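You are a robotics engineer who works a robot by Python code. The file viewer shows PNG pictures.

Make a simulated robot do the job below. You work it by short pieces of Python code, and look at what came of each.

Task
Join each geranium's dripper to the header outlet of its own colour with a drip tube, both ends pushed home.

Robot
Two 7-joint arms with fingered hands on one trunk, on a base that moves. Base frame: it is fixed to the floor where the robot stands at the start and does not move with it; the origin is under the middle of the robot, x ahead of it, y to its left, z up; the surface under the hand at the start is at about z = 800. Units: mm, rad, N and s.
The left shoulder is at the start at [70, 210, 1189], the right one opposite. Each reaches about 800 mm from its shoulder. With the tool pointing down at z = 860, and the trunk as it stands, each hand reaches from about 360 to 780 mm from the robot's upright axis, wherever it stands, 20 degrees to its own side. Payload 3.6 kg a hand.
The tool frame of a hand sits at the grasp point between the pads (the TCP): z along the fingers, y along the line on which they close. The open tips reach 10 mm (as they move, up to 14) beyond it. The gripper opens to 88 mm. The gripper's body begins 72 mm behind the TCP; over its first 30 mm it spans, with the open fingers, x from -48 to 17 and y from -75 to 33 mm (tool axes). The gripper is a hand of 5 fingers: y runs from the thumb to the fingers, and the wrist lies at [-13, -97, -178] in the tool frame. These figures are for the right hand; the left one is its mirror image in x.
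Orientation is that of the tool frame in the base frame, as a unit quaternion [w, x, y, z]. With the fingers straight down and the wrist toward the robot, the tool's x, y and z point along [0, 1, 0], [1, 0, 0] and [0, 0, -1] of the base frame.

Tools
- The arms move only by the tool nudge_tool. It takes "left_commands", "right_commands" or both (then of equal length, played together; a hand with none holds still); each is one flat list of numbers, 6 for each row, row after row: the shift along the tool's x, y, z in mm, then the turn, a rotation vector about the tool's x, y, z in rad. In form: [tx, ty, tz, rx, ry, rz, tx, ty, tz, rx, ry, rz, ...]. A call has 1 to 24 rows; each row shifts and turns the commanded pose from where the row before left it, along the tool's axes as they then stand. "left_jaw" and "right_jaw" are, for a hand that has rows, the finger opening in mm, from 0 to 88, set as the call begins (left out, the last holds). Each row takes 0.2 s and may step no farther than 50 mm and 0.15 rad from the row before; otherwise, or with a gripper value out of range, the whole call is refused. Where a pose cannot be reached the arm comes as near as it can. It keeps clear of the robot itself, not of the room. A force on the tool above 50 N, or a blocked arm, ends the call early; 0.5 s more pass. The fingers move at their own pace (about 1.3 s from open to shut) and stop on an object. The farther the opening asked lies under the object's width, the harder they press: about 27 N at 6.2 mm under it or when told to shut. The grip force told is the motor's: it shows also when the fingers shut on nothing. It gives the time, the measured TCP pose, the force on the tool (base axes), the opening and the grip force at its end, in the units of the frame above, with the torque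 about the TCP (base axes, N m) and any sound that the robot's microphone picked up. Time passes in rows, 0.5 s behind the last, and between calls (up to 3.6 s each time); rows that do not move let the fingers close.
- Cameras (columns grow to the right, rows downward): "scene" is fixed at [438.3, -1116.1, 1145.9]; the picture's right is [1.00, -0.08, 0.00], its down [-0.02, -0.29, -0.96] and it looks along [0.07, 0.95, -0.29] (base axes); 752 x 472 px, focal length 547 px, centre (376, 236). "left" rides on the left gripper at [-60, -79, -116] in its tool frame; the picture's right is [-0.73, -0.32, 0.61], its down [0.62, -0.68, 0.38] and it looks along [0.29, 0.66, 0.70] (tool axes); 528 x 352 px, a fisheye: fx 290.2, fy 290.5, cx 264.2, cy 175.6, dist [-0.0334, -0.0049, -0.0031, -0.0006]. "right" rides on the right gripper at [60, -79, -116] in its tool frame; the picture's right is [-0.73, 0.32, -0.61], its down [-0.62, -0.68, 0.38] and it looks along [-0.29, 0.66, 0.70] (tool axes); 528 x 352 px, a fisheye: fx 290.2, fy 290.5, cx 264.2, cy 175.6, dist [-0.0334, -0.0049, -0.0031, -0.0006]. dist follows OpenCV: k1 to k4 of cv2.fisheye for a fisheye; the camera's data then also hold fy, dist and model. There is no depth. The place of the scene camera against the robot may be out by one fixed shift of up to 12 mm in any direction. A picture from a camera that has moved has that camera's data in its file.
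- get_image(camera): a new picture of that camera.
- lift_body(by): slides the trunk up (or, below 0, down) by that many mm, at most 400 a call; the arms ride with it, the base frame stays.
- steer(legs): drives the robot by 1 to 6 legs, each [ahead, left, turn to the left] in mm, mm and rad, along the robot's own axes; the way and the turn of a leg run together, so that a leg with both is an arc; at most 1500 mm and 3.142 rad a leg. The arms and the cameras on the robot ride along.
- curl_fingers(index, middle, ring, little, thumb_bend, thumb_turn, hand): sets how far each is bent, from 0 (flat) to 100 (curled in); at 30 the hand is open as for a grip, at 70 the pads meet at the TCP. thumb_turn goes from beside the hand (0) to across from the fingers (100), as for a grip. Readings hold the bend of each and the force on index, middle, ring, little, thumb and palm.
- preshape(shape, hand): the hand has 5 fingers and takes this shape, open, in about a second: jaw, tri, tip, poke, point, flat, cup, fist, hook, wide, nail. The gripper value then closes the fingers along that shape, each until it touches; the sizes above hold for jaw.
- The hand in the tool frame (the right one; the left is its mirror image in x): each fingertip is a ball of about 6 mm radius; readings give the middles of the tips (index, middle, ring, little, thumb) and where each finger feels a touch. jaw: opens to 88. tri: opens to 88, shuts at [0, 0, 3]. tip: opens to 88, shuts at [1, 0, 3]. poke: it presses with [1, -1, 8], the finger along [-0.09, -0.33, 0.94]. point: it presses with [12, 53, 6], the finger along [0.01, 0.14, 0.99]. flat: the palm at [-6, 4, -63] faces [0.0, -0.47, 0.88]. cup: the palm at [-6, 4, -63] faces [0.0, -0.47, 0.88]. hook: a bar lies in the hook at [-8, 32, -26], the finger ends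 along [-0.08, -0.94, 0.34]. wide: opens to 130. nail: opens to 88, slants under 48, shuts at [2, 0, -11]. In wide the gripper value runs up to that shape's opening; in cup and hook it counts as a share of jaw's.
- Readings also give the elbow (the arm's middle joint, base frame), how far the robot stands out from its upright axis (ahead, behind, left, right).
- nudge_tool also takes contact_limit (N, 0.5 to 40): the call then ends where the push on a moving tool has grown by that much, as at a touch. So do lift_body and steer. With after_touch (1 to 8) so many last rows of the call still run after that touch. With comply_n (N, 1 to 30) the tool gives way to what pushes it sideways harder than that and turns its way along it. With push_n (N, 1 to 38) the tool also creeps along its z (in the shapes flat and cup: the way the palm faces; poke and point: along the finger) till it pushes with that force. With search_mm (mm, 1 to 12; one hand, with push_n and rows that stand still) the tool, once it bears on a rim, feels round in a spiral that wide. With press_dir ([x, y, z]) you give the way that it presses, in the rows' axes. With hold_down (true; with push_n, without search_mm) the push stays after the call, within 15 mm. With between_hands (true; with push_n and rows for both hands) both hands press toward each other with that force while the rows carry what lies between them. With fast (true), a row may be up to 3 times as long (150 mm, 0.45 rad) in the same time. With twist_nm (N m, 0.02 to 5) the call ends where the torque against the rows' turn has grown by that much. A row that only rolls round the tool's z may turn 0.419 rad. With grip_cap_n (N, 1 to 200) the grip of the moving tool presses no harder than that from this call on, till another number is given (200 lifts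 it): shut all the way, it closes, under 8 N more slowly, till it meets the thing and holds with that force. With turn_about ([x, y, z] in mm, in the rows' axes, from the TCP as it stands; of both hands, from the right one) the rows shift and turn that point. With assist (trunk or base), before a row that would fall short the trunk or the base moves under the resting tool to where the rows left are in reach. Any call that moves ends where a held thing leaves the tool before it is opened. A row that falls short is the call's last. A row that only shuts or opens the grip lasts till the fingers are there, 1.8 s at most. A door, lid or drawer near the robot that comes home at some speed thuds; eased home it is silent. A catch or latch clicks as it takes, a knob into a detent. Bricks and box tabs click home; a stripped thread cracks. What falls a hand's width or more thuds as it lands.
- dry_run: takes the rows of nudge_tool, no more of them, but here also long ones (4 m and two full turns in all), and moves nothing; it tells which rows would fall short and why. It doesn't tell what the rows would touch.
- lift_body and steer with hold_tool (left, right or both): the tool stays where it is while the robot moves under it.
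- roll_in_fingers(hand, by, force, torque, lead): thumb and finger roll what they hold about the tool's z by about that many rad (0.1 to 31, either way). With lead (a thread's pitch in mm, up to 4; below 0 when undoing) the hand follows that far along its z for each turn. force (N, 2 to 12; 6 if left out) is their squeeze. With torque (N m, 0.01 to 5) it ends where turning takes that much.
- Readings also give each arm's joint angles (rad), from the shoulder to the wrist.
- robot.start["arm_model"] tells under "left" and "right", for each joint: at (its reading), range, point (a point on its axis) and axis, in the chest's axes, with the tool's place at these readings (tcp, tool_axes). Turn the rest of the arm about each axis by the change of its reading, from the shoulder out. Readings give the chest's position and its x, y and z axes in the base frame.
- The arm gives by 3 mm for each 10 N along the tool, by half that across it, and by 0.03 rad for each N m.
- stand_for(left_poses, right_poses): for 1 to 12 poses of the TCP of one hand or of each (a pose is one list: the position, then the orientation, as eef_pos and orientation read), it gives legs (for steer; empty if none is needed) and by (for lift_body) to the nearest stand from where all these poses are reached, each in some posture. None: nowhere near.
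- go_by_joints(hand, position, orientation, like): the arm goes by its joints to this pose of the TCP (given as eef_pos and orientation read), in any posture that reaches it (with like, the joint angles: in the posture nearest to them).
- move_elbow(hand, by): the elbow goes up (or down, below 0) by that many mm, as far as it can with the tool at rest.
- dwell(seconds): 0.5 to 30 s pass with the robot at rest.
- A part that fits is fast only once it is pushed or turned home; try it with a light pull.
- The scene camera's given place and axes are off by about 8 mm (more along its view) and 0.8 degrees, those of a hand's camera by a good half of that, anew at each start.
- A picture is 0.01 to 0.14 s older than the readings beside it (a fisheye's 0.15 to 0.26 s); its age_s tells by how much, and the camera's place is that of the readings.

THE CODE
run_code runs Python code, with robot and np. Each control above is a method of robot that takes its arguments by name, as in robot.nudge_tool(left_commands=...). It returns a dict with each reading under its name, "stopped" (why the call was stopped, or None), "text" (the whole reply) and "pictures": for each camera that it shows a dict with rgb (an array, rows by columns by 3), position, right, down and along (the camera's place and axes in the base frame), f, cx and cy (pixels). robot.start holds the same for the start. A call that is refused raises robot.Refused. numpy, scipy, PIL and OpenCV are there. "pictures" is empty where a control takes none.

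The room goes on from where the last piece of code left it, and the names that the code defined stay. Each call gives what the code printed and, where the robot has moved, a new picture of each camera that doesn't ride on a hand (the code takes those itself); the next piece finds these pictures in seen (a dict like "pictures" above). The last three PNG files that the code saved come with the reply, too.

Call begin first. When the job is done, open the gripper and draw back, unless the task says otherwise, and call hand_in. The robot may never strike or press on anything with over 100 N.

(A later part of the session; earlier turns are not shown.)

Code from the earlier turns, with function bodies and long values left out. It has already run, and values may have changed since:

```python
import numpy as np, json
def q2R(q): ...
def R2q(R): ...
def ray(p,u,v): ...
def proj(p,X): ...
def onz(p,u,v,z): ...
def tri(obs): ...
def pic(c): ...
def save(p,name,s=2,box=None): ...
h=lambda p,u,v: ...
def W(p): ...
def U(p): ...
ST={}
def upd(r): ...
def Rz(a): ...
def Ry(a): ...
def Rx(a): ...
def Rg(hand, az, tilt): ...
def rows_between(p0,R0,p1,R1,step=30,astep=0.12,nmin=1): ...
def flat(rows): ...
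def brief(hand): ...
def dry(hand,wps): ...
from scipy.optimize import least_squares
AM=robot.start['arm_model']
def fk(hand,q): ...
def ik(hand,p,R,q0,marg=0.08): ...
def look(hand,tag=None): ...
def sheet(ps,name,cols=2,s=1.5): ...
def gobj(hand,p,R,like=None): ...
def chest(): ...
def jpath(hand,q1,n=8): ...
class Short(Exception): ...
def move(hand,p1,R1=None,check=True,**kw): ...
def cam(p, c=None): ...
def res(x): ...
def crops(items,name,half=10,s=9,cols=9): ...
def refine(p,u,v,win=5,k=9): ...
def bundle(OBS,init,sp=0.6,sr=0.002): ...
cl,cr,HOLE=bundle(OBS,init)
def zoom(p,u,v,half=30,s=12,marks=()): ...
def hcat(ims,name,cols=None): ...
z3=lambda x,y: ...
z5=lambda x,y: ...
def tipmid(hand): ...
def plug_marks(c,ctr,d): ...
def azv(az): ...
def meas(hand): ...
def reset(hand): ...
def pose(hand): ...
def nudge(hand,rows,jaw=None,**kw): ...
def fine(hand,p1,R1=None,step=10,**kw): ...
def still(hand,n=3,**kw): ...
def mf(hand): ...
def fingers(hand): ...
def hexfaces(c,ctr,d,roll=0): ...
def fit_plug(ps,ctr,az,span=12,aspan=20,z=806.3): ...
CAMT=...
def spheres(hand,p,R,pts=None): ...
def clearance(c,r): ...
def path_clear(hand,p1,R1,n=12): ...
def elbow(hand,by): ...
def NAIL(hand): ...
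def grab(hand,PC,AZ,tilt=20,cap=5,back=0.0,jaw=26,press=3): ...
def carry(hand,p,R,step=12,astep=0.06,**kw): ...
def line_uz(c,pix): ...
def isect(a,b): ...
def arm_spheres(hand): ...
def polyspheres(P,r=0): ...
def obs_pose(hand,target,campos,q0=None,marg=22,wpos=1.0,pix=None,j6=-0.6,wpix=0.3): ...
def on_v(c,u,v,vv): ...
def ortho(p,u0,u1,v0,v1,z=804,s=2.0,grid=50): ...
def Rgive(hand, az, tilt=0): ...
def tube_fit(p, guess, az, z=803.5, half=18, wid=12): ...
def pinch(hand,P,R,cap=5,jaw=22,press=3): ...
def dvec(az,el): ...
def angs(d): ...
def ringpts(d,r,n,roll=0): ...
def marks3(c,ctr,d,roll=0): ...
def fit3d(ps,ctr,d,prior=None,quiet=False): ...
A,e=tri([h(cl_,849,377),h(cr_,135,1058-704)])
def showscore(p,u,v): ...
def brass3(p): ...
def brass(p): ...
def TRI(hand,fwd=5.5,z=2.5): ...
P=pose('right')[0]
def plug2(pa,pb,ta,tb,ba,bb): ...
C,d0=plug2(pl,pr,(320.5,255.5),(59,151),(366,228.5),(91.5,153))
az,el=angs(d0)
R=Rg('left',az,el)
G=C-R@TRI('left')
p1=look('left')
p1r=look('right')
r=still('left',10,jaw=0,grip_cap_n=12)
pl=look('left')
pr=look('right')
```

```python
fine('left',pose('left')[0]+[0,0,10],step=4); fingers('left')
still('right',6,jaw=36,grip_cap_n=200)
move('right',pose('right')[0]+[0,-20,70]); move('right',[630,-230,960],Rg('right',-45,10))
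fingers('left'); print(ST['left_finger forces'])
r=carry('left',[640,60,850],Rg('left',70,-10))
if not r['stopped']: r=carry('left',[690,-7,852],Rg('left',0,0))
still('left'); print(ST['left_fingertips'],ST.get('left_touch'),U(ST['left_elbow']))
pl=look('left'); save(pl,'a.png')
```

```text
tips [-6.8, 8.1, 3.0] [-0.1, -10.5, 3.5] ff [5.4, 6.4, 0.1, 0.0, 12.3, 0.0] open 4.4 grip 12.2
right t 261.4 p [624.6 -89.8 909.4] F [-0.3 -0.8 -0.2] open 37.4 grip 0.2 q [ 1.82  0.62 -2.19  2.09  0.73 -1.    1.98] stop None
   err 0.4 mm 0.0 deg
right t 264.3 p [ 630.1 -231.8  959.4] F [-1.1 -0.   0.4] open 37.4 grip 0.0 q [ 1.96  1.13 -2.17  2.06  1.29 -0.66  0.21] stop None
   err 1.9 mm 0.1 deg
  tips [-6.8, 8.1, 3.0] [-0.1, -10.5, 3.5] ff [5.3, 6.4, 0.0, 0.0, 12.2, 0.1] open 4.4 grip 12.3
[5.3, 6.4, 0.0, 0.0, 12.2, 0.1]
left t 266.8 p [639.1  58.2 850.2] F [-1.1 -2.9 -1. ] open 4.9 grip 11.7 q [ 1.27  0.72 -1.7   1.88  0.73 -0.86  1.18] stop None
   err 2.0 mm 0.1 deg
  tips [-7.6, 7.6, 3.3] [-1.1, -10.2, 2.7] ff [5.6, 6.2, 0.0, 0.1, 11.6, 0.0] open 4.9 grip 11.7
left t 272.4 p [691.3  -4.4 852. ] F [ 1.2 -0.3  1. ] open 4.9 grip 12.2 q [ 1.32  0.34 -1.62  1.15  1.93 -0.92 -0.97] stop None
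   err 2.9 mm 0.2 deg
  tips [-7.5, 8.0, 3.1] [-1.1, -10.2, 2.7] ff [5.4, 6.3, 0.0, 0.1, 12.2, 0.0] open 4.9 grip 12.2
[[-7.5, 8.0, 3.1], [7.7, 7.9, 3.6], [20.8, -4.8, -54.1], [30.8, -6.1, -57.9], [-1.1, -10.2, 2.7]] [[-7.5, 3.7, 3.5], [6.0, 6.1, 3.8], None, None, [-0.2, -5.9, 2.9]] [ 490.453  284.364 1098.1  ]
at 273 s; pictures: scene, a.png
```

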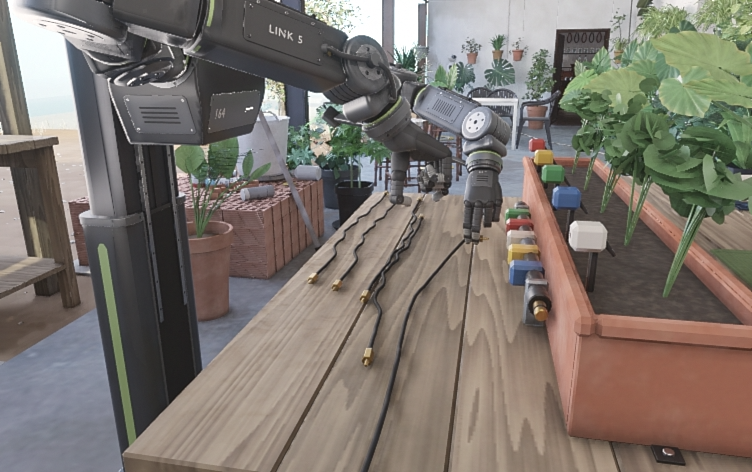

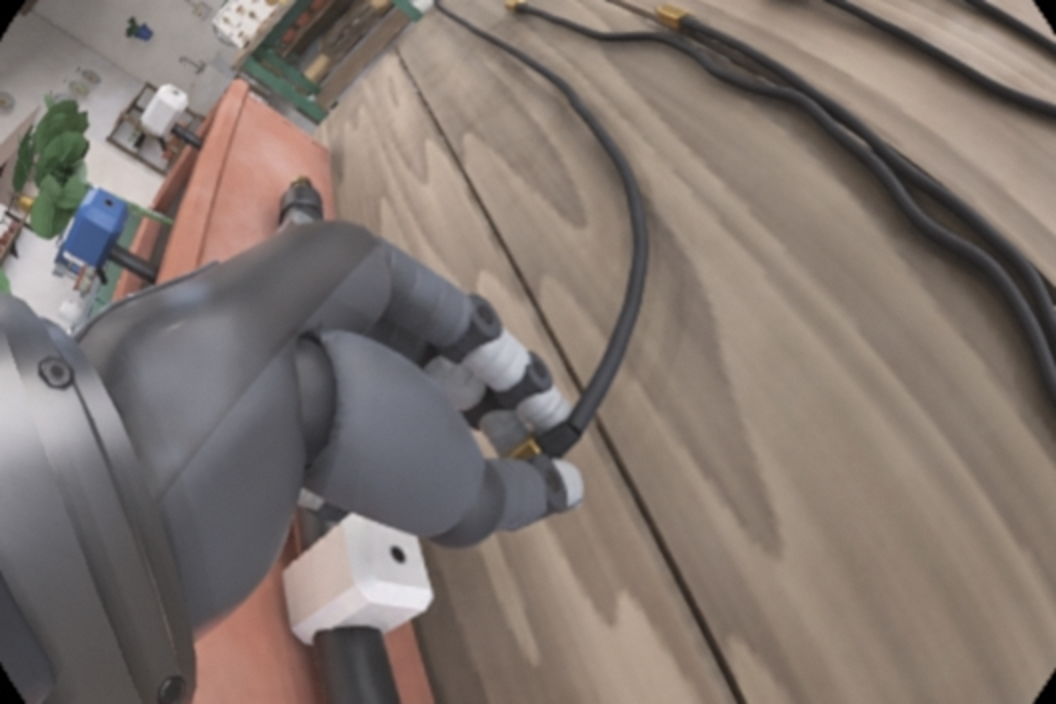

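```python
def obs_pose(hand,target,campos,q0=None,marg=22,wpos=1.0,pix=None,j6=-0.6,wpix=0.3,elz=960):
    other='left' if hand=='right' else 'right'; OS=arm_spheres(other); ch=chest()
    q0=np.array(ST[hand+'_joint angles']) if q0 is None else np.array(q0)
    rg=np.array(AM[hand]['range']); lo=rg[:,0]+0.2; hi=rg[:,1]-0.2; hi[5]=j6; lo[3]=0.6; lo[6]=-2.2; hi[6]=2.4
    pix=pix or ((190,110) if hand=='right' else (338,110)); target=np.asarray(target,float)
    def f(q):
        p,R,pts=fk(hand,q); p=p+ch; pts=pts+ch; cp=p+R@CAMT[hand][0]; d=(R@CAMT[hand][1]).T@(target-cp)
        th=np.arctan2(np.hypot(d[0],d[1]),d[2]); uv=np.array([264,176])+285*th*d[:2]/np.hypot(d[0],d[1])
        o=list(wpos*(cp-campos))+list((uv-pix)*wpix)+list(6*(q-q0))+[max(0,elz-pts[3][2])]
        for c_,r_ in spheres(hand,p,R,pts):
            o+=list(4*np.maximum(0,marg-clearance(c_,r_)))
            o.append(4*max(0,marg+10-min(np.linalg.norm(c_-a)-r_-b for a,b in OS)))
        f.info=(p,R,cp,uv,pts[3]); return np.array(o)
    s=least_squares(f,np.clip(q0,lo+.01,hi-.01),bounds=(lo,hi),max_nfev=80); f(s.x); p,R,cp,uv,el=f.info
    print('obs',hand,'tcp',p.round(),'cam-target',(cp-target).round(),'uv',uv.round(),'elbow',el.round(),'q',s.x.round(2),'pen %.0f'%(np.abs(s.fun[13:]).max()/4))
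    return p,R,s.x
elbow('right',-150)
Rn=Rg('left',0.4,0)
EXTRA=polyspheres([[715,-7,850],[660,-80,835],[630,-160,810]],-5)+spheres('left',np.array([736,-7,853]),Rn)
tg=np.array([742,-7,850.])
p,R2,q=obs_pose('right',tg,tg+[-55,-200,65],q0=[0.73,0.5,-0.63,1.26,1.91,-0.96,-1.86])
pc=path_clear('right',p,R2); print(pc,dry('right',[(p,R2)]).split('\n')[0])
```

```text
elbow [ 330. -468. 1067.] [ 0.75  1.05 -0.7   2.06  1.13 -1.19 -0.04] None
obs right tcp [ 749. -103.  916.] cam-target [ -84. -219.   69.] uv [168. 172.] elbow [ 402. -342.  986.] q [ 0.72  0.49 -0.57  1.19  1.97 -1.05 -1.95] pen 2
(20, 31) every row is in reach
at 275 s; pictures: scene
```

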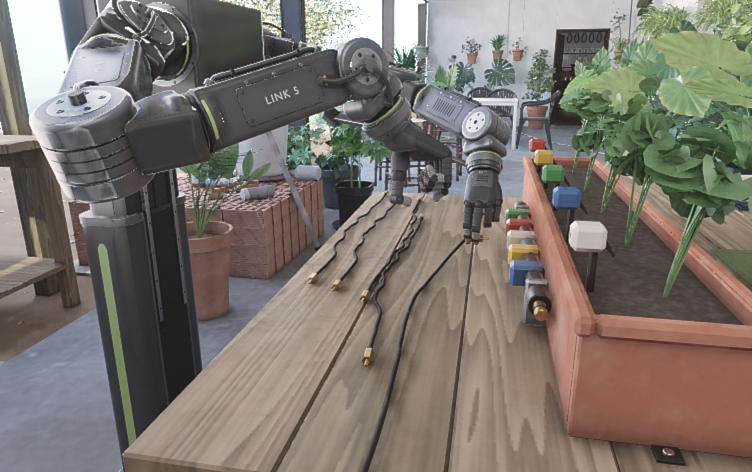

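```python
move('right',p,R2)
fine('left',[700,-7,853],Rn); still('left',4)
pl=look('left'); pr=look('right'); P,R=pose('left')
C=P+R@TRI('left'); d=R[:,0]
print(P,proj(cam(pl),HOLE['hW']),refine(pl,*proj(cam(pl),HOLE['hW'])),proj(cam(pr),HOLE['hW']),refine(pr,*proj(cam(pr),HOLE['hW'])))
save(pr,'a.png')
hcat([zoom(pr,*proj(cam(pr),C+15*d),half=45,s=8,marks=[proj(cam(pr),x) for x in (C+21*d,C-18.5*d,HOLE['hW'])]),zoom(pl,250,240,half=52,s=7,marks=[proj(cam(pl),x) for x in (C+21*d,C-10*d,C-18.5*d,HOLE['hW'])])],'b.png')
```

```text
right t 277.7 p [ 749.3 -101.4  917.6] F [-0.3  0.3 -0.4] open 37.4 grip 0.0 q [ 0.72  0.49 -0.57  1.21  1.95 -1.05 -1.92] stop None
   err 2.2 mm 0.2 deg
[699.588  -7.736 853.   ] [208.817 277.725] (np.float64(209.72893113854434), np.float64(276.0335839284082)) [165.897 177.918] (np.float64(166.75495758226342), np.float64(177.20958107827607))
at 279 s; pictures: scene, a.png, b.png
```

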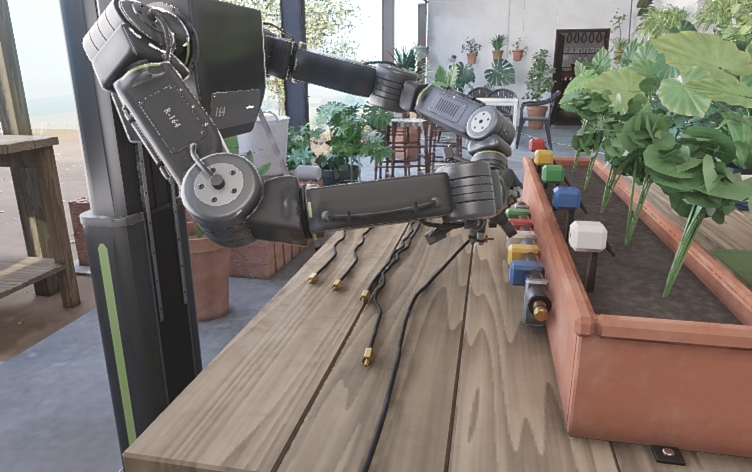

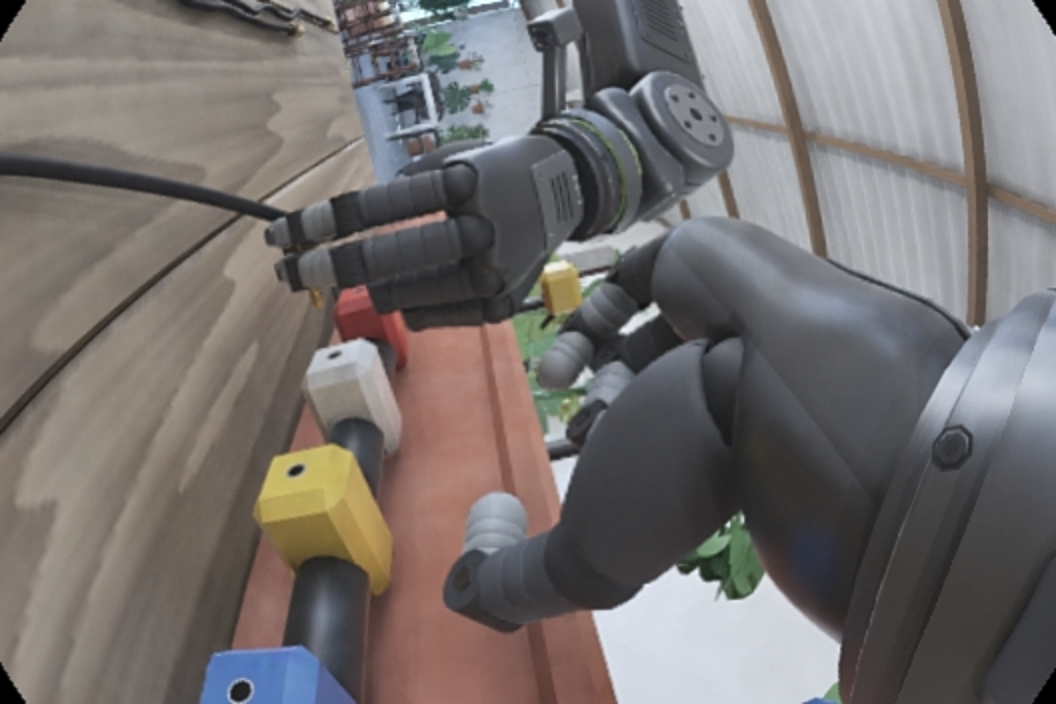

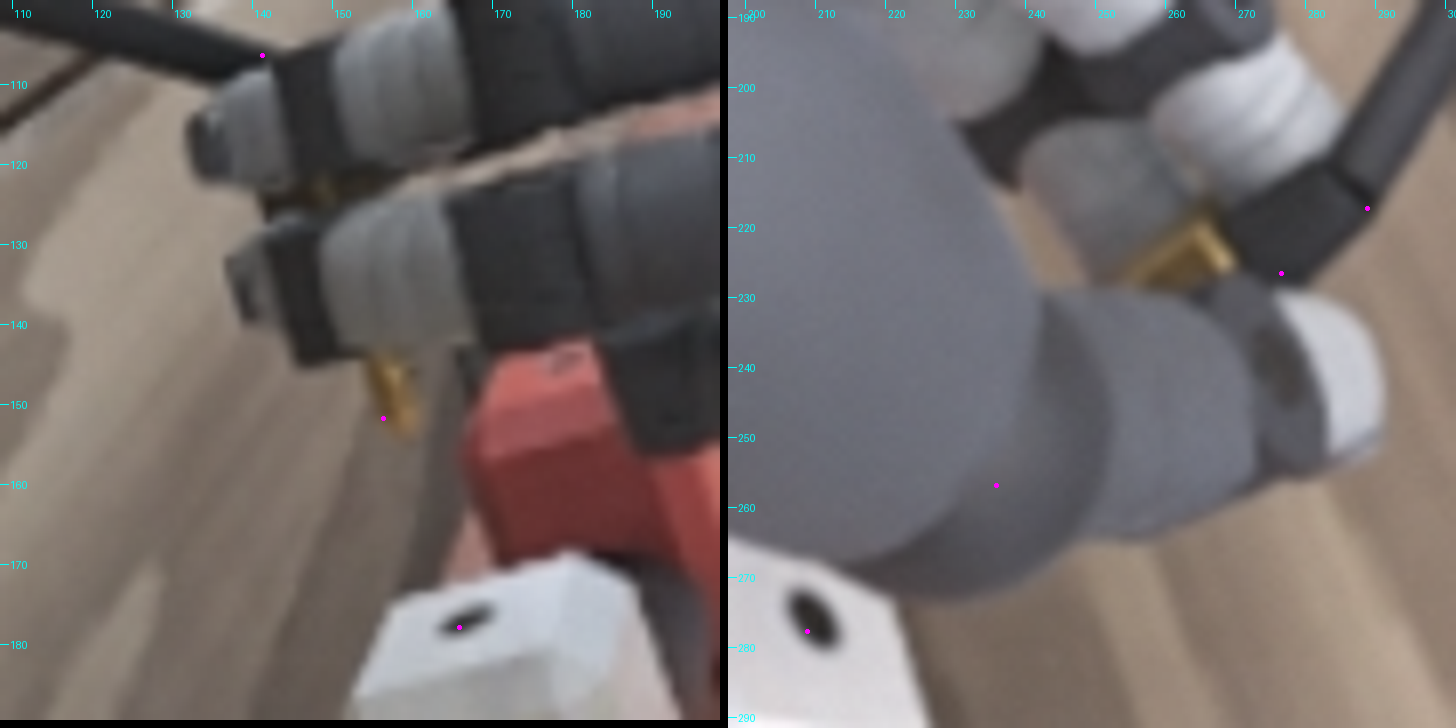

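```python
def shifted(p,X,pix):
    # camera shifted so that the known point X falls on its measured pixel
    c=cam(p); o,d=ray(c,*pix); e=(X-o)-((X-o)@d)*d; c['position']=c['position']+e; return c
def solve_plug(hand,obs,sig_ang=3.0):
    # obs: (camera, s along the axis from the hex middle, pixel, sigma px); result in the tool frame
    P,R=pose(hand); sg=1 if hand=='left' else -1
    def model(x):
        d=np.array([sg,np.tan(np.radians(x[3])),np.tan(np.radians(x[4]))]); d/=np.linalg.norm(d); return x[:3],d
    def f(x):
        C,d=model(x); o=[]
        for c,s,px,sg_ in obs: o+=list((proj(c,P+R@(C+s*d))-px)/sg_)
        return np.r_[o,(x[:3]-TRI(hand))/5,x[3:]/sig_ang]
    s=least_squares(f,np.r_[TRI(hand),0,0]); C,d=model(s.x)
    print('in tool: C',C.round(1),'yaw/pitch',s.x[3:].round(1),'res',s.fun[:-5].round(1)); return C,d
Hh=HOLE['hW']
cl_=shifted(pl,Hh,(209.7,276.0)); cr_=shifted(pr,Hh,(166.8,177.2))
Ct,dt=solve_plug('left',[(cr_,21,(159.3,154),0.7),(cl_,-18.5,(286.2,214),1.0),(cl_,-10,(274,222.7),1.0)])
tipt=Ct+21*dt; P,R=pose('left'); print('tip',P+R@tipt,'hole',Hh)
fine('left',Hh+[-3,0,0]-Rn@tipt,Rn,step=5); still('left',4); brief('left')
pr=look('right'); hcat([zoom(pr,162,168,half=30,s=12,marks=[proj(cr_,np.array([Hh-[25,0,0],Hh]))])],'b.png')
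```

```text
in tool: C [7.1 2.4 1.9] yaw/pitch [ 0.7 -2.4] res [-0.5 -0.5 -0.1 -0.  -0.4  0.2]
tip [727.713 -10.275 851.953] hole [750.771  -6.76  850.146]
left t 282.2 p [719.6  -3.9 851.3] F [-0.2  0.2  1. ] open 4.9 grip 11.9 q [ 1.3   0.25 -1.57  0.93  1.98 -0.98 -1.09] stop None
at 282 s; pictures: scene, b.png
```

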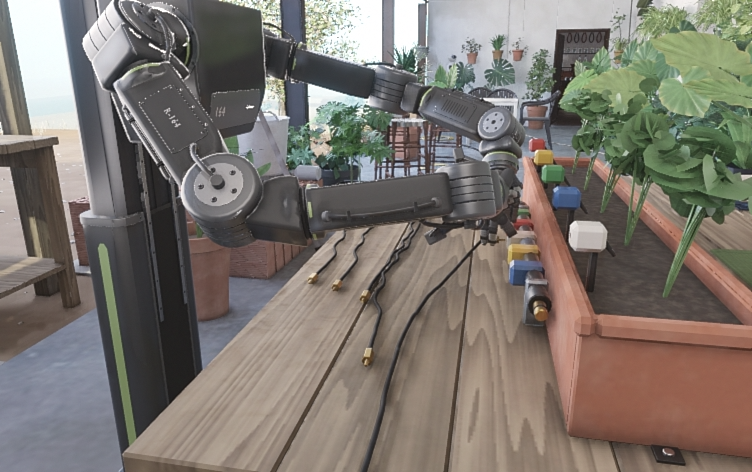

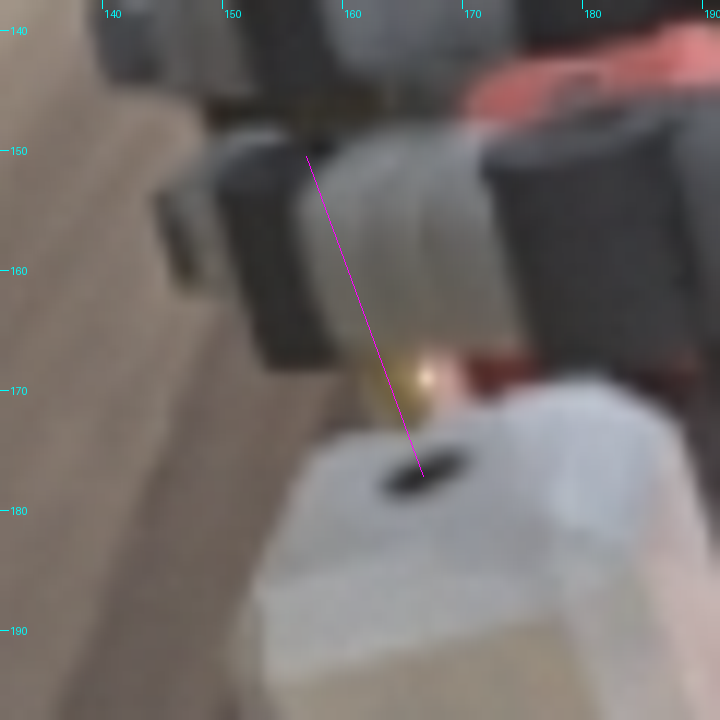

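```python
AX=azv(0.46)
def creep(hand,n,step=1.0,fmax=6,tipt=None,Hh=None):
    for i in range(n):
        P,R=pose(hand)
        r=nudge(hand,[list(R.T@(AX*step))+[0,0,0]]+[[0]*6]*3)
        F=mf(hand); P,R=pose(hand); snd=[l for l in r['text'].split('\n') if 'sound' in l or 'click' in l or 'heard' in l]
        print('tip-hole',(P+R@tipt-Hh).round(1),'F',F,'ff',ST[hand+'_finger forces'],'op',ST[hand+'_opening'],r['stopped'] or '',*snd)
        if r['stopped'] or np.linalg.norm(F)>fmax: break
    return r
r=creep('left',9,1.2,4,tipt,Hh)
pr=look('right'); pl=look('left'); hcat([zoom(pr,162,168,half=30,s=12,marks=[proj(cr_,np.array([Hh-[25,0,0],Hh]))]),zoom(pl,265,225,half=30,s=12)],'b.png')
```

```text
tip-hole [-2.  -0.4 -0.1] F [ 0.05 -0.31 -0.32] ff [5.4, 6.1, 0.0, 0.0, 12.1, 0.0] op 4.9 
tip-hole [-0.8 -0.4 -0.5] F [ 0.01 -0.19  0.09] ff [5.3, 6.1, 0.1, 0.1, 12.0, 0.0] op 4.9 
tip-hole [ 0.5 -0.1 -0.7] F [-0.34 -0.35 -0.46] ff [5.3, 6.2, 0.1, 0.0, 12.1, 0.1] op 4.9 
tip-hole [ 1.7  0.1 -0.8] F [-3.16 -0.53 -0.33] ff [5.2, 6.2, 0.0, 0.1, 11.9, 0.0] op 4.9 
tip-hole [ 2.3  0.2 -0.9] F [-5.87 -0.82  0.34] ff [5.5, 5.9, 0.1, 0.0, 12.0, 0.1] op 4.9
at 287 s; pictures: scene, b.png
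```

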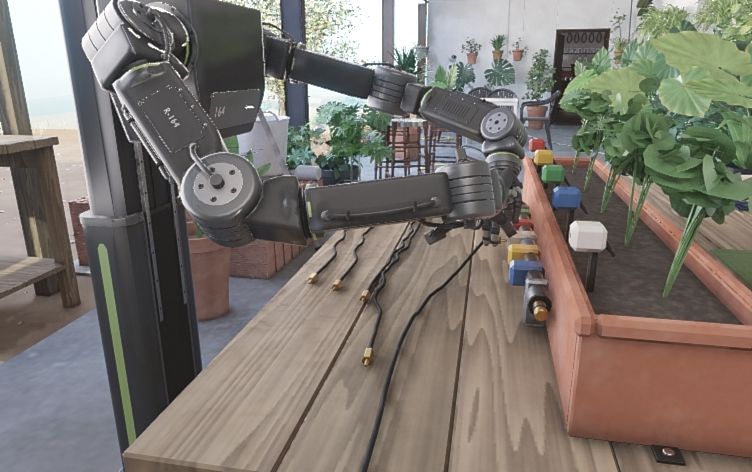

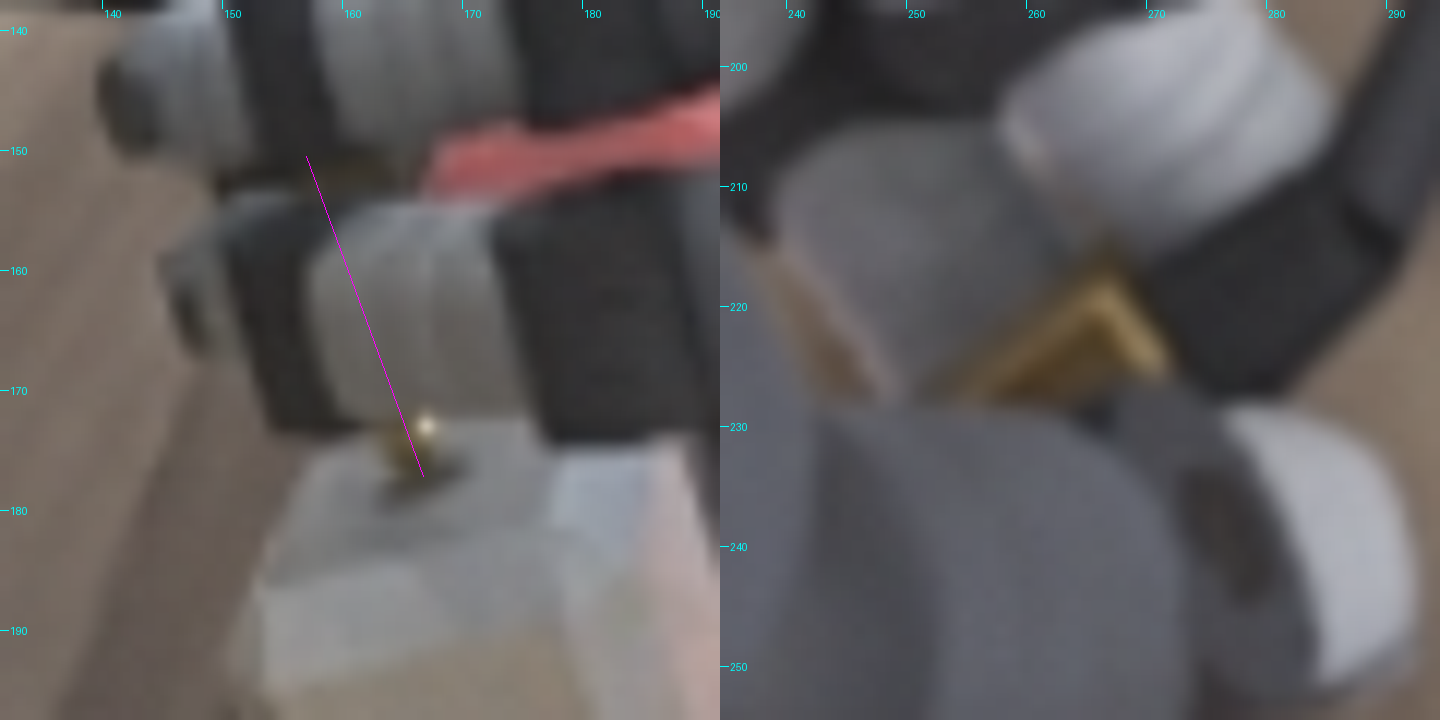

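```python
fine('left',Hh+[-2,-2,0]-Rn@tipt,Rn,step=3)
r=creep('left',9,1.2,4,tipt,Hh)
pr=look('right'); pl=look('left'); hcat([zoom(pr,162,168,half=30,s=12,marks=[proj(cr_,np.array([Hh-[25,0,0],Hh]))]),zoom(pl,265,225,half=30,s=12)],'b.png')
```

```text
tip-hole [-1.  -2.2  0.1] F [-0.11  0.13 -0.03] ff [5.4, 6.4, 0.0, 0.0, 12.6, 0.0] op 4.9 
tip-hole [ 0.2 -2.  -0.1] F [ 0.41 -0.3  -0.23] ff [5.4, 6.5, 0.0, 0.1, 12.6, 0.0] op 4.9 
tip-hole [ 1.3 -2.2  0.1] F [-0.71 -0.6   0.19] ff [5.2, 6.8, 0.0, 0.1, 11.8, 0.1] op 4.8 
tip-hole [ 2.3 -2.1 -0.1] F [-2.45 -0.64 -0.27] ff [5.3, 6.9, 0.0, 0.1, 11.9, 0.1] op 4.8 
tip-hole [ 3.3 -2.   0. ] F [-3.27 -0.98  0.07] ff [5.4, 6.7, 0.0, 0.0, 11.7, 0.0] op 4.8 
tip-hole [ 4.5 -2.3 -0.1] F [-4.94 -0.8  -0.75] ff [5.5, 6.3, 0.1, 0.0, 11.8, 0.0] op 4.8
at 293 s; pictures: scene, b.png
```

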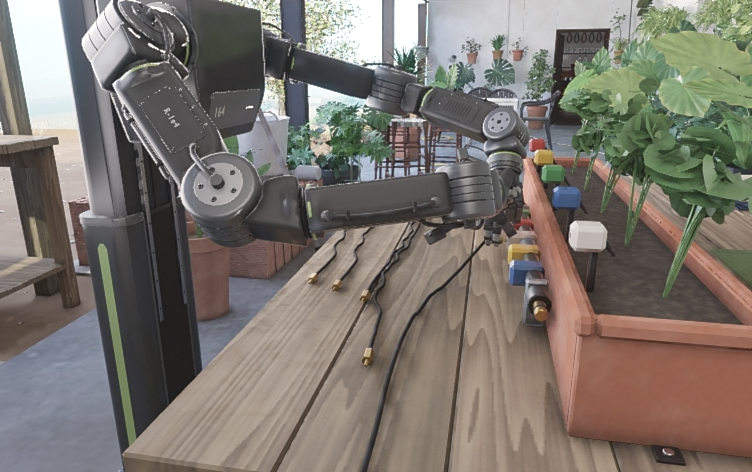

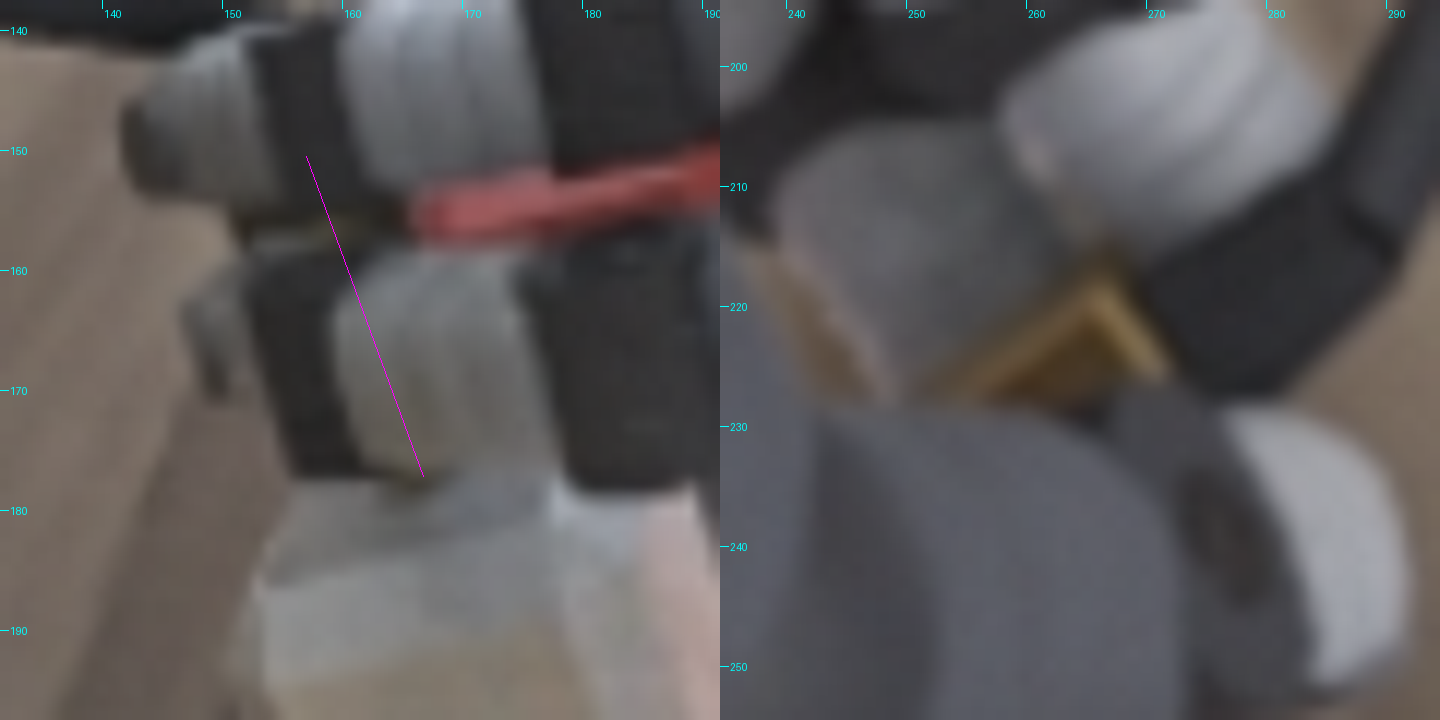

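```python
r=creep('left',12,1.2,15,tipt,Hh); print(r['text'][-400:])
pr=look('right'); pl=look('left'); hcat([zoom(pr,162,168,half=30,s=12,marks=[proj(cr_,np.array([Hh-[25,0,0],Hh]))]),zoom(pl,265,225,half=30,s=12)],'b.png')
```

```text
tip-hole [ 5.7 -2.4 -0.1] F [-5.75 -0.85 -0.38] ff [5.7, 6.0, 0.0, 0.0, 11.8, 0.0] op 4.8 
tip-hole [ 6.6 -2.4 -0.1] F [-5.62 -1.66 -0.45] ff [5.5, 6.3, 0.1, 0.0, 11.7, 0.0] op 4.8 
tip-hole [ 7.7 -2.4 -0.2] F [-7.48 -1.35 -0.13] ff [6.1, 6.2, 0.0, 0.0, 11.6, 0.0] op 4.8 
tip-hole [ 8.8 -2.3 -0.3] F [-8.5  -1.4  -0.18] ff [6.8, 6.1, 0.0, 0.0, 11.7, 0.1] op 4.8 
tip-hole [ 9.5 -2.5 -0.5] F [-9.44 -1.05 -0.15] ff [7.2, 5.5, 0.1, 0.0, 11.8, 0.0] op 4.8 
tip-hole [10.6 -2.6 -0.3] F [-12.18  -1.53  -0.76] ff [8.6, 6.4, 0.1, 0.1, 11.6, 0.1] op 4.8 
tip-hole [11.4 -2.7 -0.2] F [-12.69  -1.72  -0.95] ff [8.7, 6.6, 0.1, 0.0, 11.6, 0.0] op 4.8 
tip-hole [12.  -2.7 -0.4] F [-14.76  -1.27  -0.72] ff [9.6, 6.2, 0.0, 0.0, 11.7, 0.0] op 4.7 
tip-hole [12.8 -3.  -0.5] F [-16.03  -0.34  -0.38] ff [9.5, 6.0, 0.0, 0.0, 12.1, 0.1] op 4.0 
5, -0.571, 1.201, 1.951, -1.051, -1.927]
right_elbow: [292.2, -439.9, 985.3]
left joints allow a turn about the tool's z of: [0.175, -0.524]
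trunk travel left (down, up): [-712.0, 228.0]
robot x, y, heading: [124.9, -39.1, -0.28]
stands out: [668.0, 267.0, 293.0, 414.0]
chest position: [123.6, -36.6, 1178.2]
chest axes: [[0.9601, -0.2796, -0.0006], [0.2796, 0.9601, 0.0007], [0.0004, -0.0009, 1.0]]
at 301 s; pictures: scene, b.png
```

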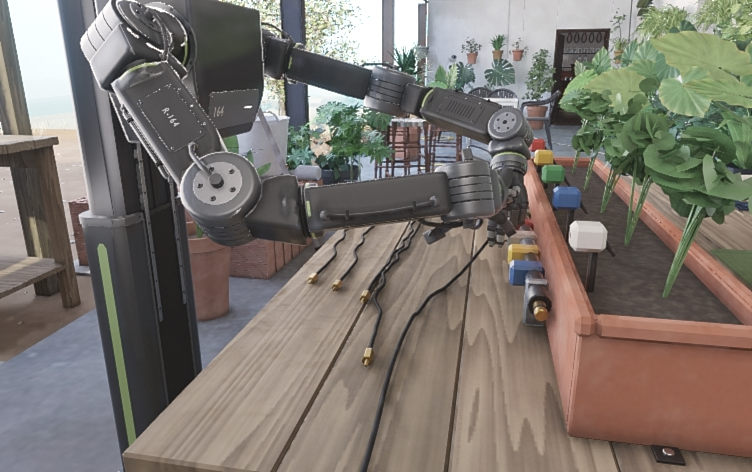

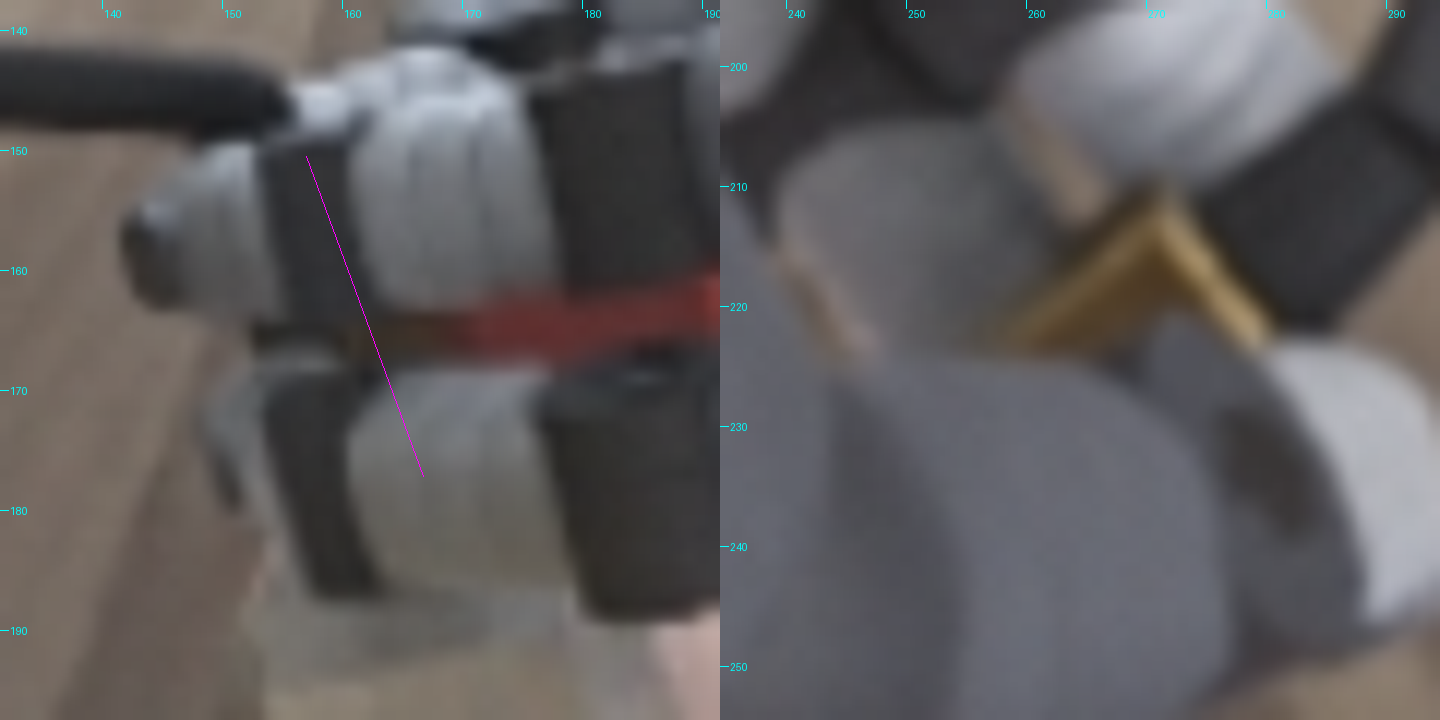

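```python
r=still('left',5,jaw=0,grip_cap_n=20); fingers('left'); print(mf('left'),r['left_fingertips'],r.get('left_touch'))
p1=look('left')
r=creep('left',6,1.2,22,tipt,Hh); print(r['left_fingertips'],r.get('left_touch'))
pr=look('right'); pl=look('left'); hcat([zoom(pr,162,168,half=30,s=9,marks=[proj(cr_,np.array([Hh-[25,0,0],Hh]))]),zoom(p1,265,225,half=30,s=9),zoom(pl,265,225,half=30,s=9)],'b.png')
```

```text
tips [-11.2, 9.6, 4.8] [-6.0, -8.2, 2.0] ff [12.4, 10.8, 0.0, 0.0, 21.7, 0.0] open 4.0 grip 19.9
[-15.07  -0.25  -0.81] [[-11.2, 9.6, 4.8], [11.1, 8.0, 3.4], [22.3, -4.2, -55.2], [31.0, -5.1, -58.4], [-6.0, -8.2, 2.0]] [[-9.6, 6.9, 3.1], [11.6, 6.1, 2.8], None, None, [-6.7, -4.9, 2.9]]
tip-hole [13.7 -2.9 -0.5] F [-14.96  -0.15  -1.65] ff [13.1, 11.3, 0.1, 0.0, 21.5, 0.0] op 3.9 
tip-hole [14.5 -2.9 -0.5] F [-18.21  -0.67  -0.43] ff [14.0, 12.7, 0.0, 0.0, 21.5, 0.0] op 3.9 
tip-hole [15.2 -2.9 -0.6] F [-22.26  -0.77  -0.31] ff [14.6, 15.0, 0.0, 0.1, 21.1, 0.1] op 3.9 
[[-11.2, 9.6, 4.8], [11.1, 8.0, 3.4], [22.3, -4.2, -55.2], [31.0, -5.1, -58.4], [-6.9, -8.7, 0.8]] [[-10.0, 7.1, 3.1], [11.5, 8.4, 2.1], None, None, [-7.0, -3.1, 3.0]]
at 305 s; pictures: scene, b.png
```

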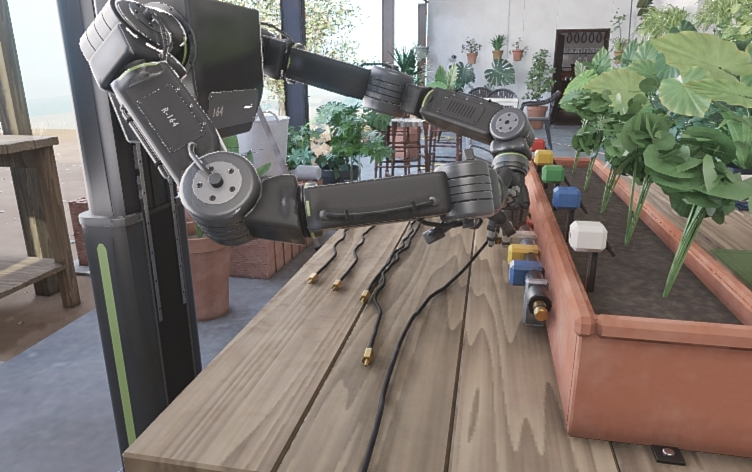

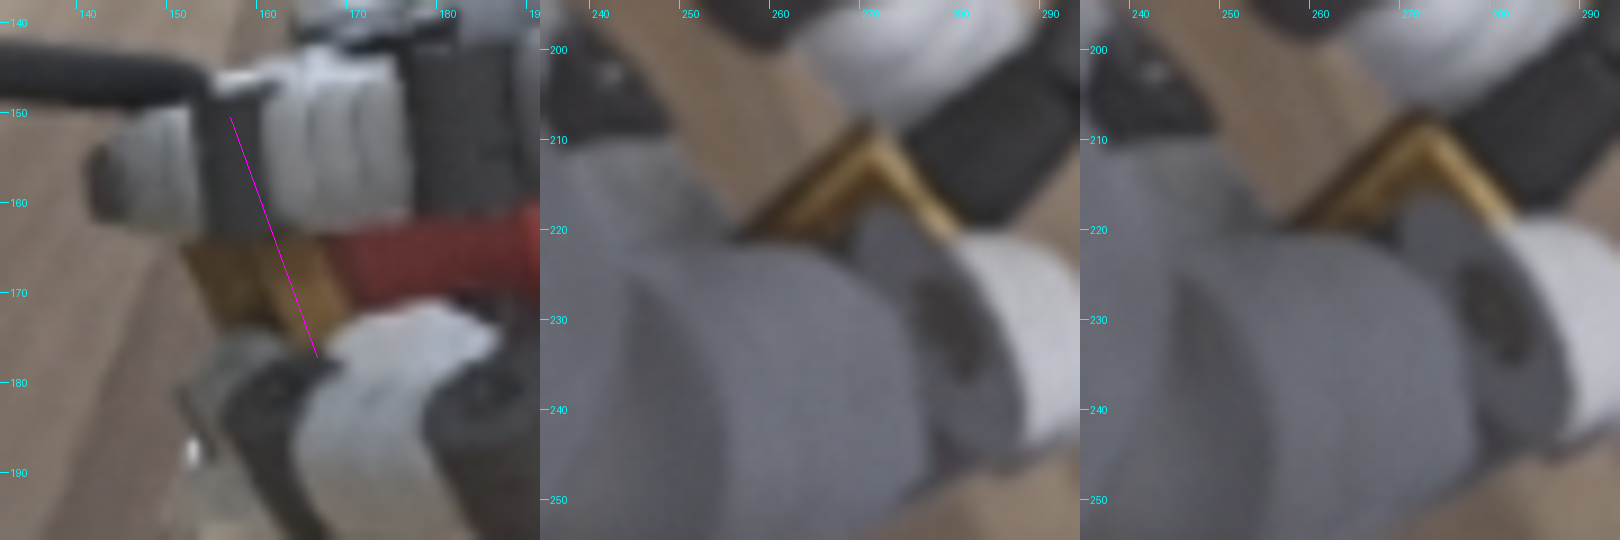

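```python
r=creep('left',4,-1.5,30,tipt,Hh)
still('left',6,jaw=30); fingers('left'); print(mf('left'))
fine('left',pose('left')[0]+[-10,0,0]); fine('left',pose('left')[0]+[-15,0,35]); still('left')
pr=look('right'); pl=look('left'); save(pl,'a.png')
def home_marks(c,Hh): return plug_marks(c,Hh-10*AX,AX)[:2]+[proj(c,Hh)]
hcat([zoom(pr,162,168,half=30,s=12,marks=[proj(cr_,np.array([Hh-[20,0,0],Hh]))]),zoom(pl,*proj(cam(pl),Hh-[10,0,0]),half=30,s=12,marks=[proj(cam(pl),np.array([Hh-[20,0,0],Hh]))])],'b.png')
```

```text
tip-hole [13.6 -3.  -0.6] F [-17.67  -1.73   0.23] ff [13.8, 13.7, 0.0, 0.0, 20.7, 0.1] op 3.9 
tip-hole [12.2 -3.  -0.6] F [-13.73  -1.72  -0.13] ff [13.3, 13.1, 0.1, 0.0, 20.7, 0.0] op 4.0 
tip-hole [11.  -3.  -0.6] F [-10.86  -2.09  -0.24] ff [12.7, 13.0, 0.0, 0.1, 20.7, 0.1] op 4.0 
tip-hole [ 9.9 -3.  -0.7] F [-8.21 -2.23  0.02] ff [12.4, 12.6, 0.0, 0.0, 20.7, 0.1] op 4.0 
  tips [-7.4, 20.8, 4.2] [-0.4, -22.3, 2.6] ff [0.1, 0.1, 0.0, 0.0, 0.0, 0.0] open 29.0 grip 0.1
[-0.87  0.08 -0.27]
at 315 s; pictures: scene, a.png, b.png
```

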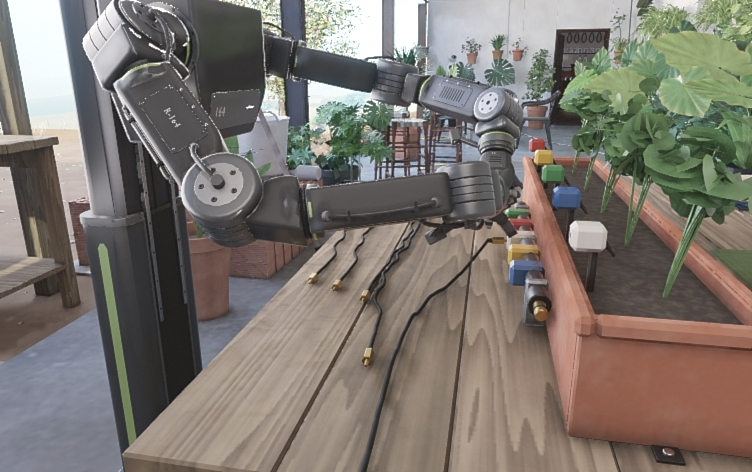

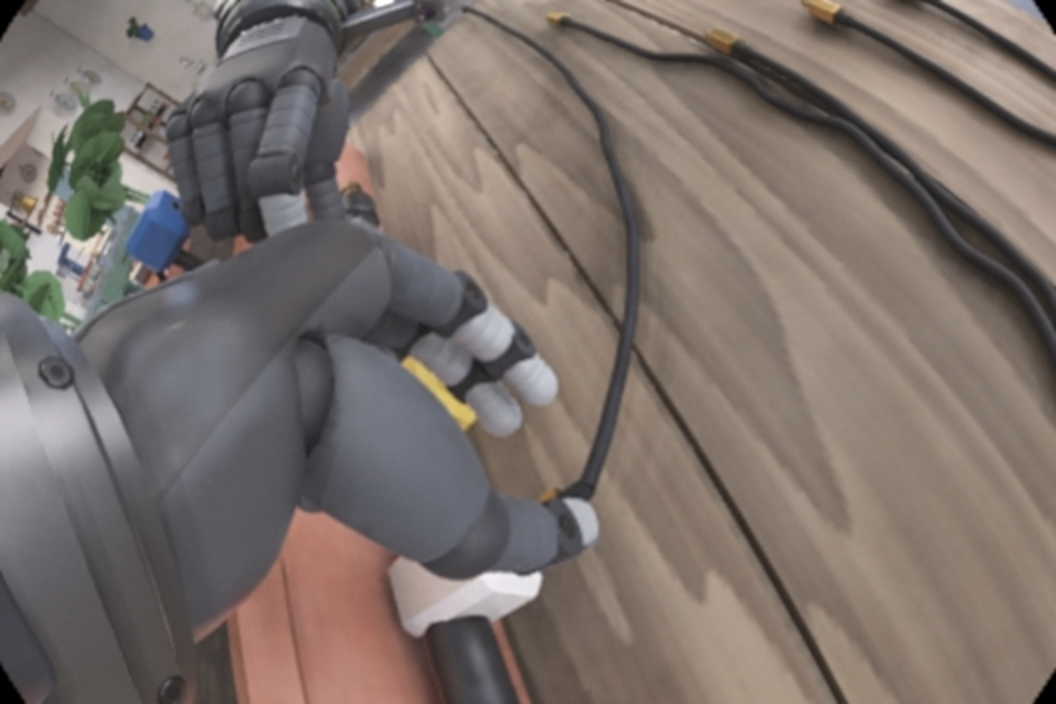

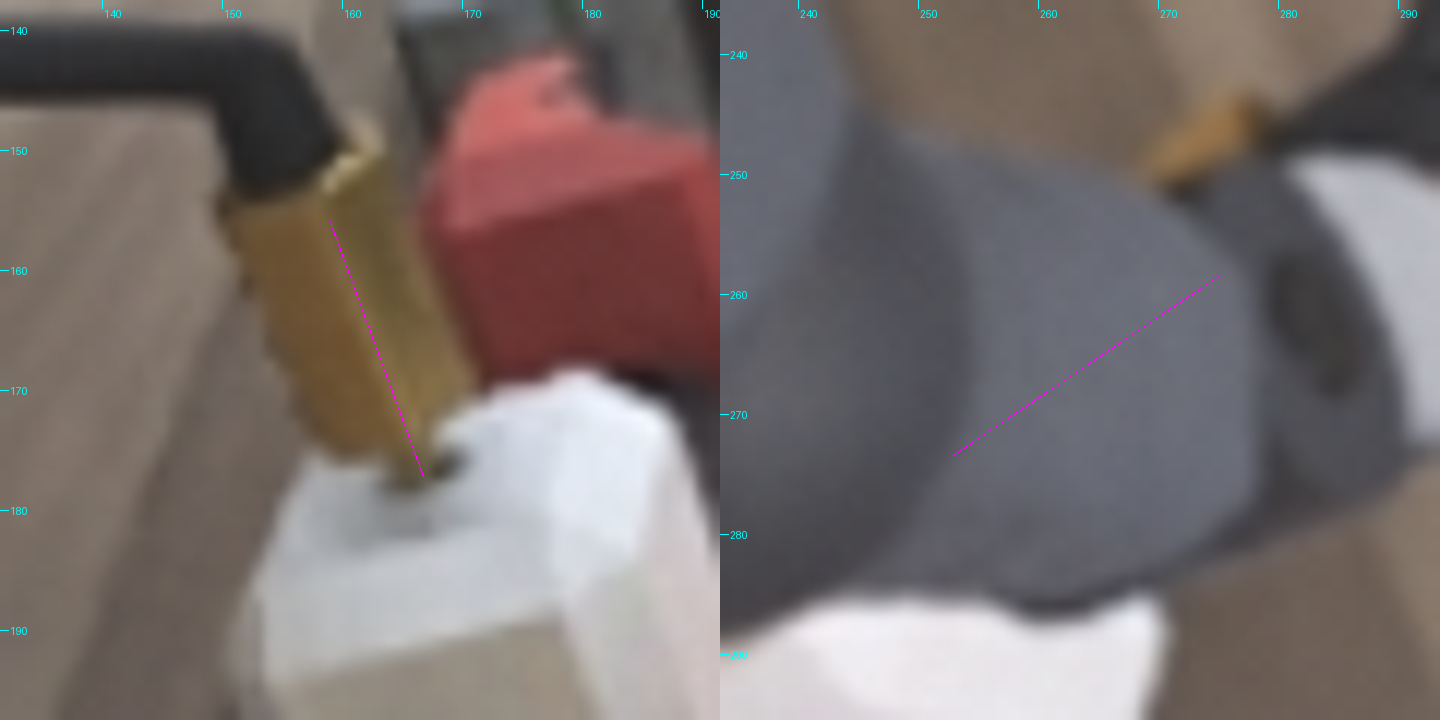

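```python
def POKE(hand): return np.array([1. if hand=='right' else -1.,-1,8])
def Rpoke(hand,phi=50,el=0,az=0.46):
    s=1 if hand=='right' else -1
    f=np.array([-0.09*s,-0.33,0.94]); f/=np.linalg.norm(f); w=np.array([-13.*s,-97,-178])-POKE(hand); w-=(w@f)*f; w/=np.linalg.norm(w)
    a1=dvec(az,el); a2=np.array([0,-s*np.cos(np.radians(phi)),np.sin(np.radians(phi))]); a2-=(a2@a1)*a1; a2/=np.linalg.norm(a2)
    return np.array([a1,a2,np.cross(a1,a2)]).T@np.array([f,w,np.cross(f,w)])
move('left',[660,10,910])
r=upd(robot.preshape(shape='poke',hand='left')); print(r['left_fingertips'],r['left_bend'])
for phi in (50,65,80):
    R=Rpoke('left',phi,-8); p=Hh-[55,0,0]-R@POKE('left')
    print(phi,[ (c.round(),r_) for c,r_ in spheres('left',p,R)][5:],path_clear('left',p,R),ik('left',p-chest(),R,np.array(ST['left_joint angles'])),dry('left',[(p,R),(p+[35,0,0],R)]).split('\n')[0])
```

```text
left t 315.7 p [660.   10.3 910.1] F [ 0.3 -0.1  0.1] open 29.0 grip 0.1 q [ 1.4   0.5  -1.59  1.45  1.86 -0.95 -0.77] stop None
   err 0.3 mm 0.1 deg
[[-1.7, 1.7, 3.4], [8.4, -2.4, -38.1], [21.2, -5.6, -41.7], [32.7, -7.0, -46.1], [-11.0, -0.3, -32.1]] [70.0, 92.0, 92.0, 92.0, 100.0, 90.0]
50 [(array([629.,  -3., 893.]), 38), (array([613.,  35., 927.]), 42), (array([594.,  65., 957.]), 48), (array([571.,  92., 987.]), 55), (array([601., 119., 903.]), 28)] (16, -24) (array([ 1.154,  0.556, -1.648,  1.722,  0.686, -0.546, -1.176]), np.float64(0.014453539219030209)) every row is in reach
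65 [(array([629., -11., 893.]), 38), (array([615.,  17., 936.]), 42), (array([596.,  38., 972.]), 48), (array([ 574.,   58., 1008.]), 55), (array([606., 104., 934.]), 28)] (12, -24) (array([ 1.357,  0.443, -1.843,  1.701,  0.791, -0.717, -1.184]), np.float64(0.01052984148738452)) every row is in reach
80 [(array([629., -20., 891.]), 38), (array([615.,  -3., 940.]), 42), (array([598.,   9., 981.]), 48), (array([ 576.,   19., 1021.]), 55), (array([610.,  82., 961.]), 28)] (8, -24) (array([ 1.503,  0.291, -1.992,  1.641,  0.937, -0.867, -1.24 ]), np.float64(0.007192994031904152)) every row is in reach
at 317 s; pictures: scene
```

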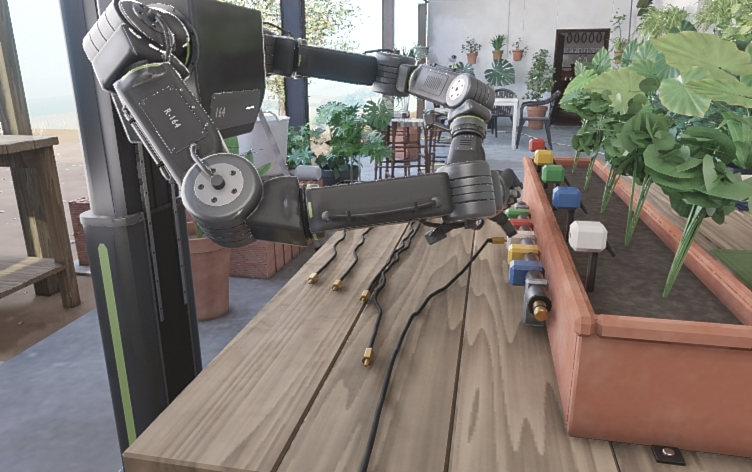

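```python
EXTRA=[]
R=Rpoke('left',55,-8); p=Hh-[55,0,0]-R@POKE('left'); print(path_clear('left',p,R))
move('left',p+[-15,5,20],R); fine('left',p,R); still('left'); brief('left')
pr=look('right'); pl=look('left'); save(pl,'a.png')
hcat([zoom(pr,155,150,half=45,s=8,marks=[proj(cam(pr),np.array([Hh-[20,0,0],Hh])),proj(cam(pr),Hh-[55,0,0])]),zoom(pl,*proj(cam(pl),Hh-[25,0,0]),half=45,s=8,marks=[proj(cam(pl),np.array([Hh-[20,0,0],Hh])),proj(cam(pl),Hh-[55,0,0])])],'b.png')
```

```text
(15, 42)
left t 320.2 p [673.3  -2.6 873.7] F [ 0.4 -0.1 -0.2] open 0.0 grip 0.0 q [ 1.36  0.57 -1.84  1.84  0.65 -0.61 -0.99] stop None
   err 0.9 mm 0.3 deg
left t 321.9 p [688.8  -7.5 853.4] F [-0.6 -0.2  0.7] open 0.0 grip 0.1 q [ 1.34  0.52 -1.85  1.74  0.66 -0.55 -1.02] stop None
at 322 s; pictures: scene, a.png, b.png
```

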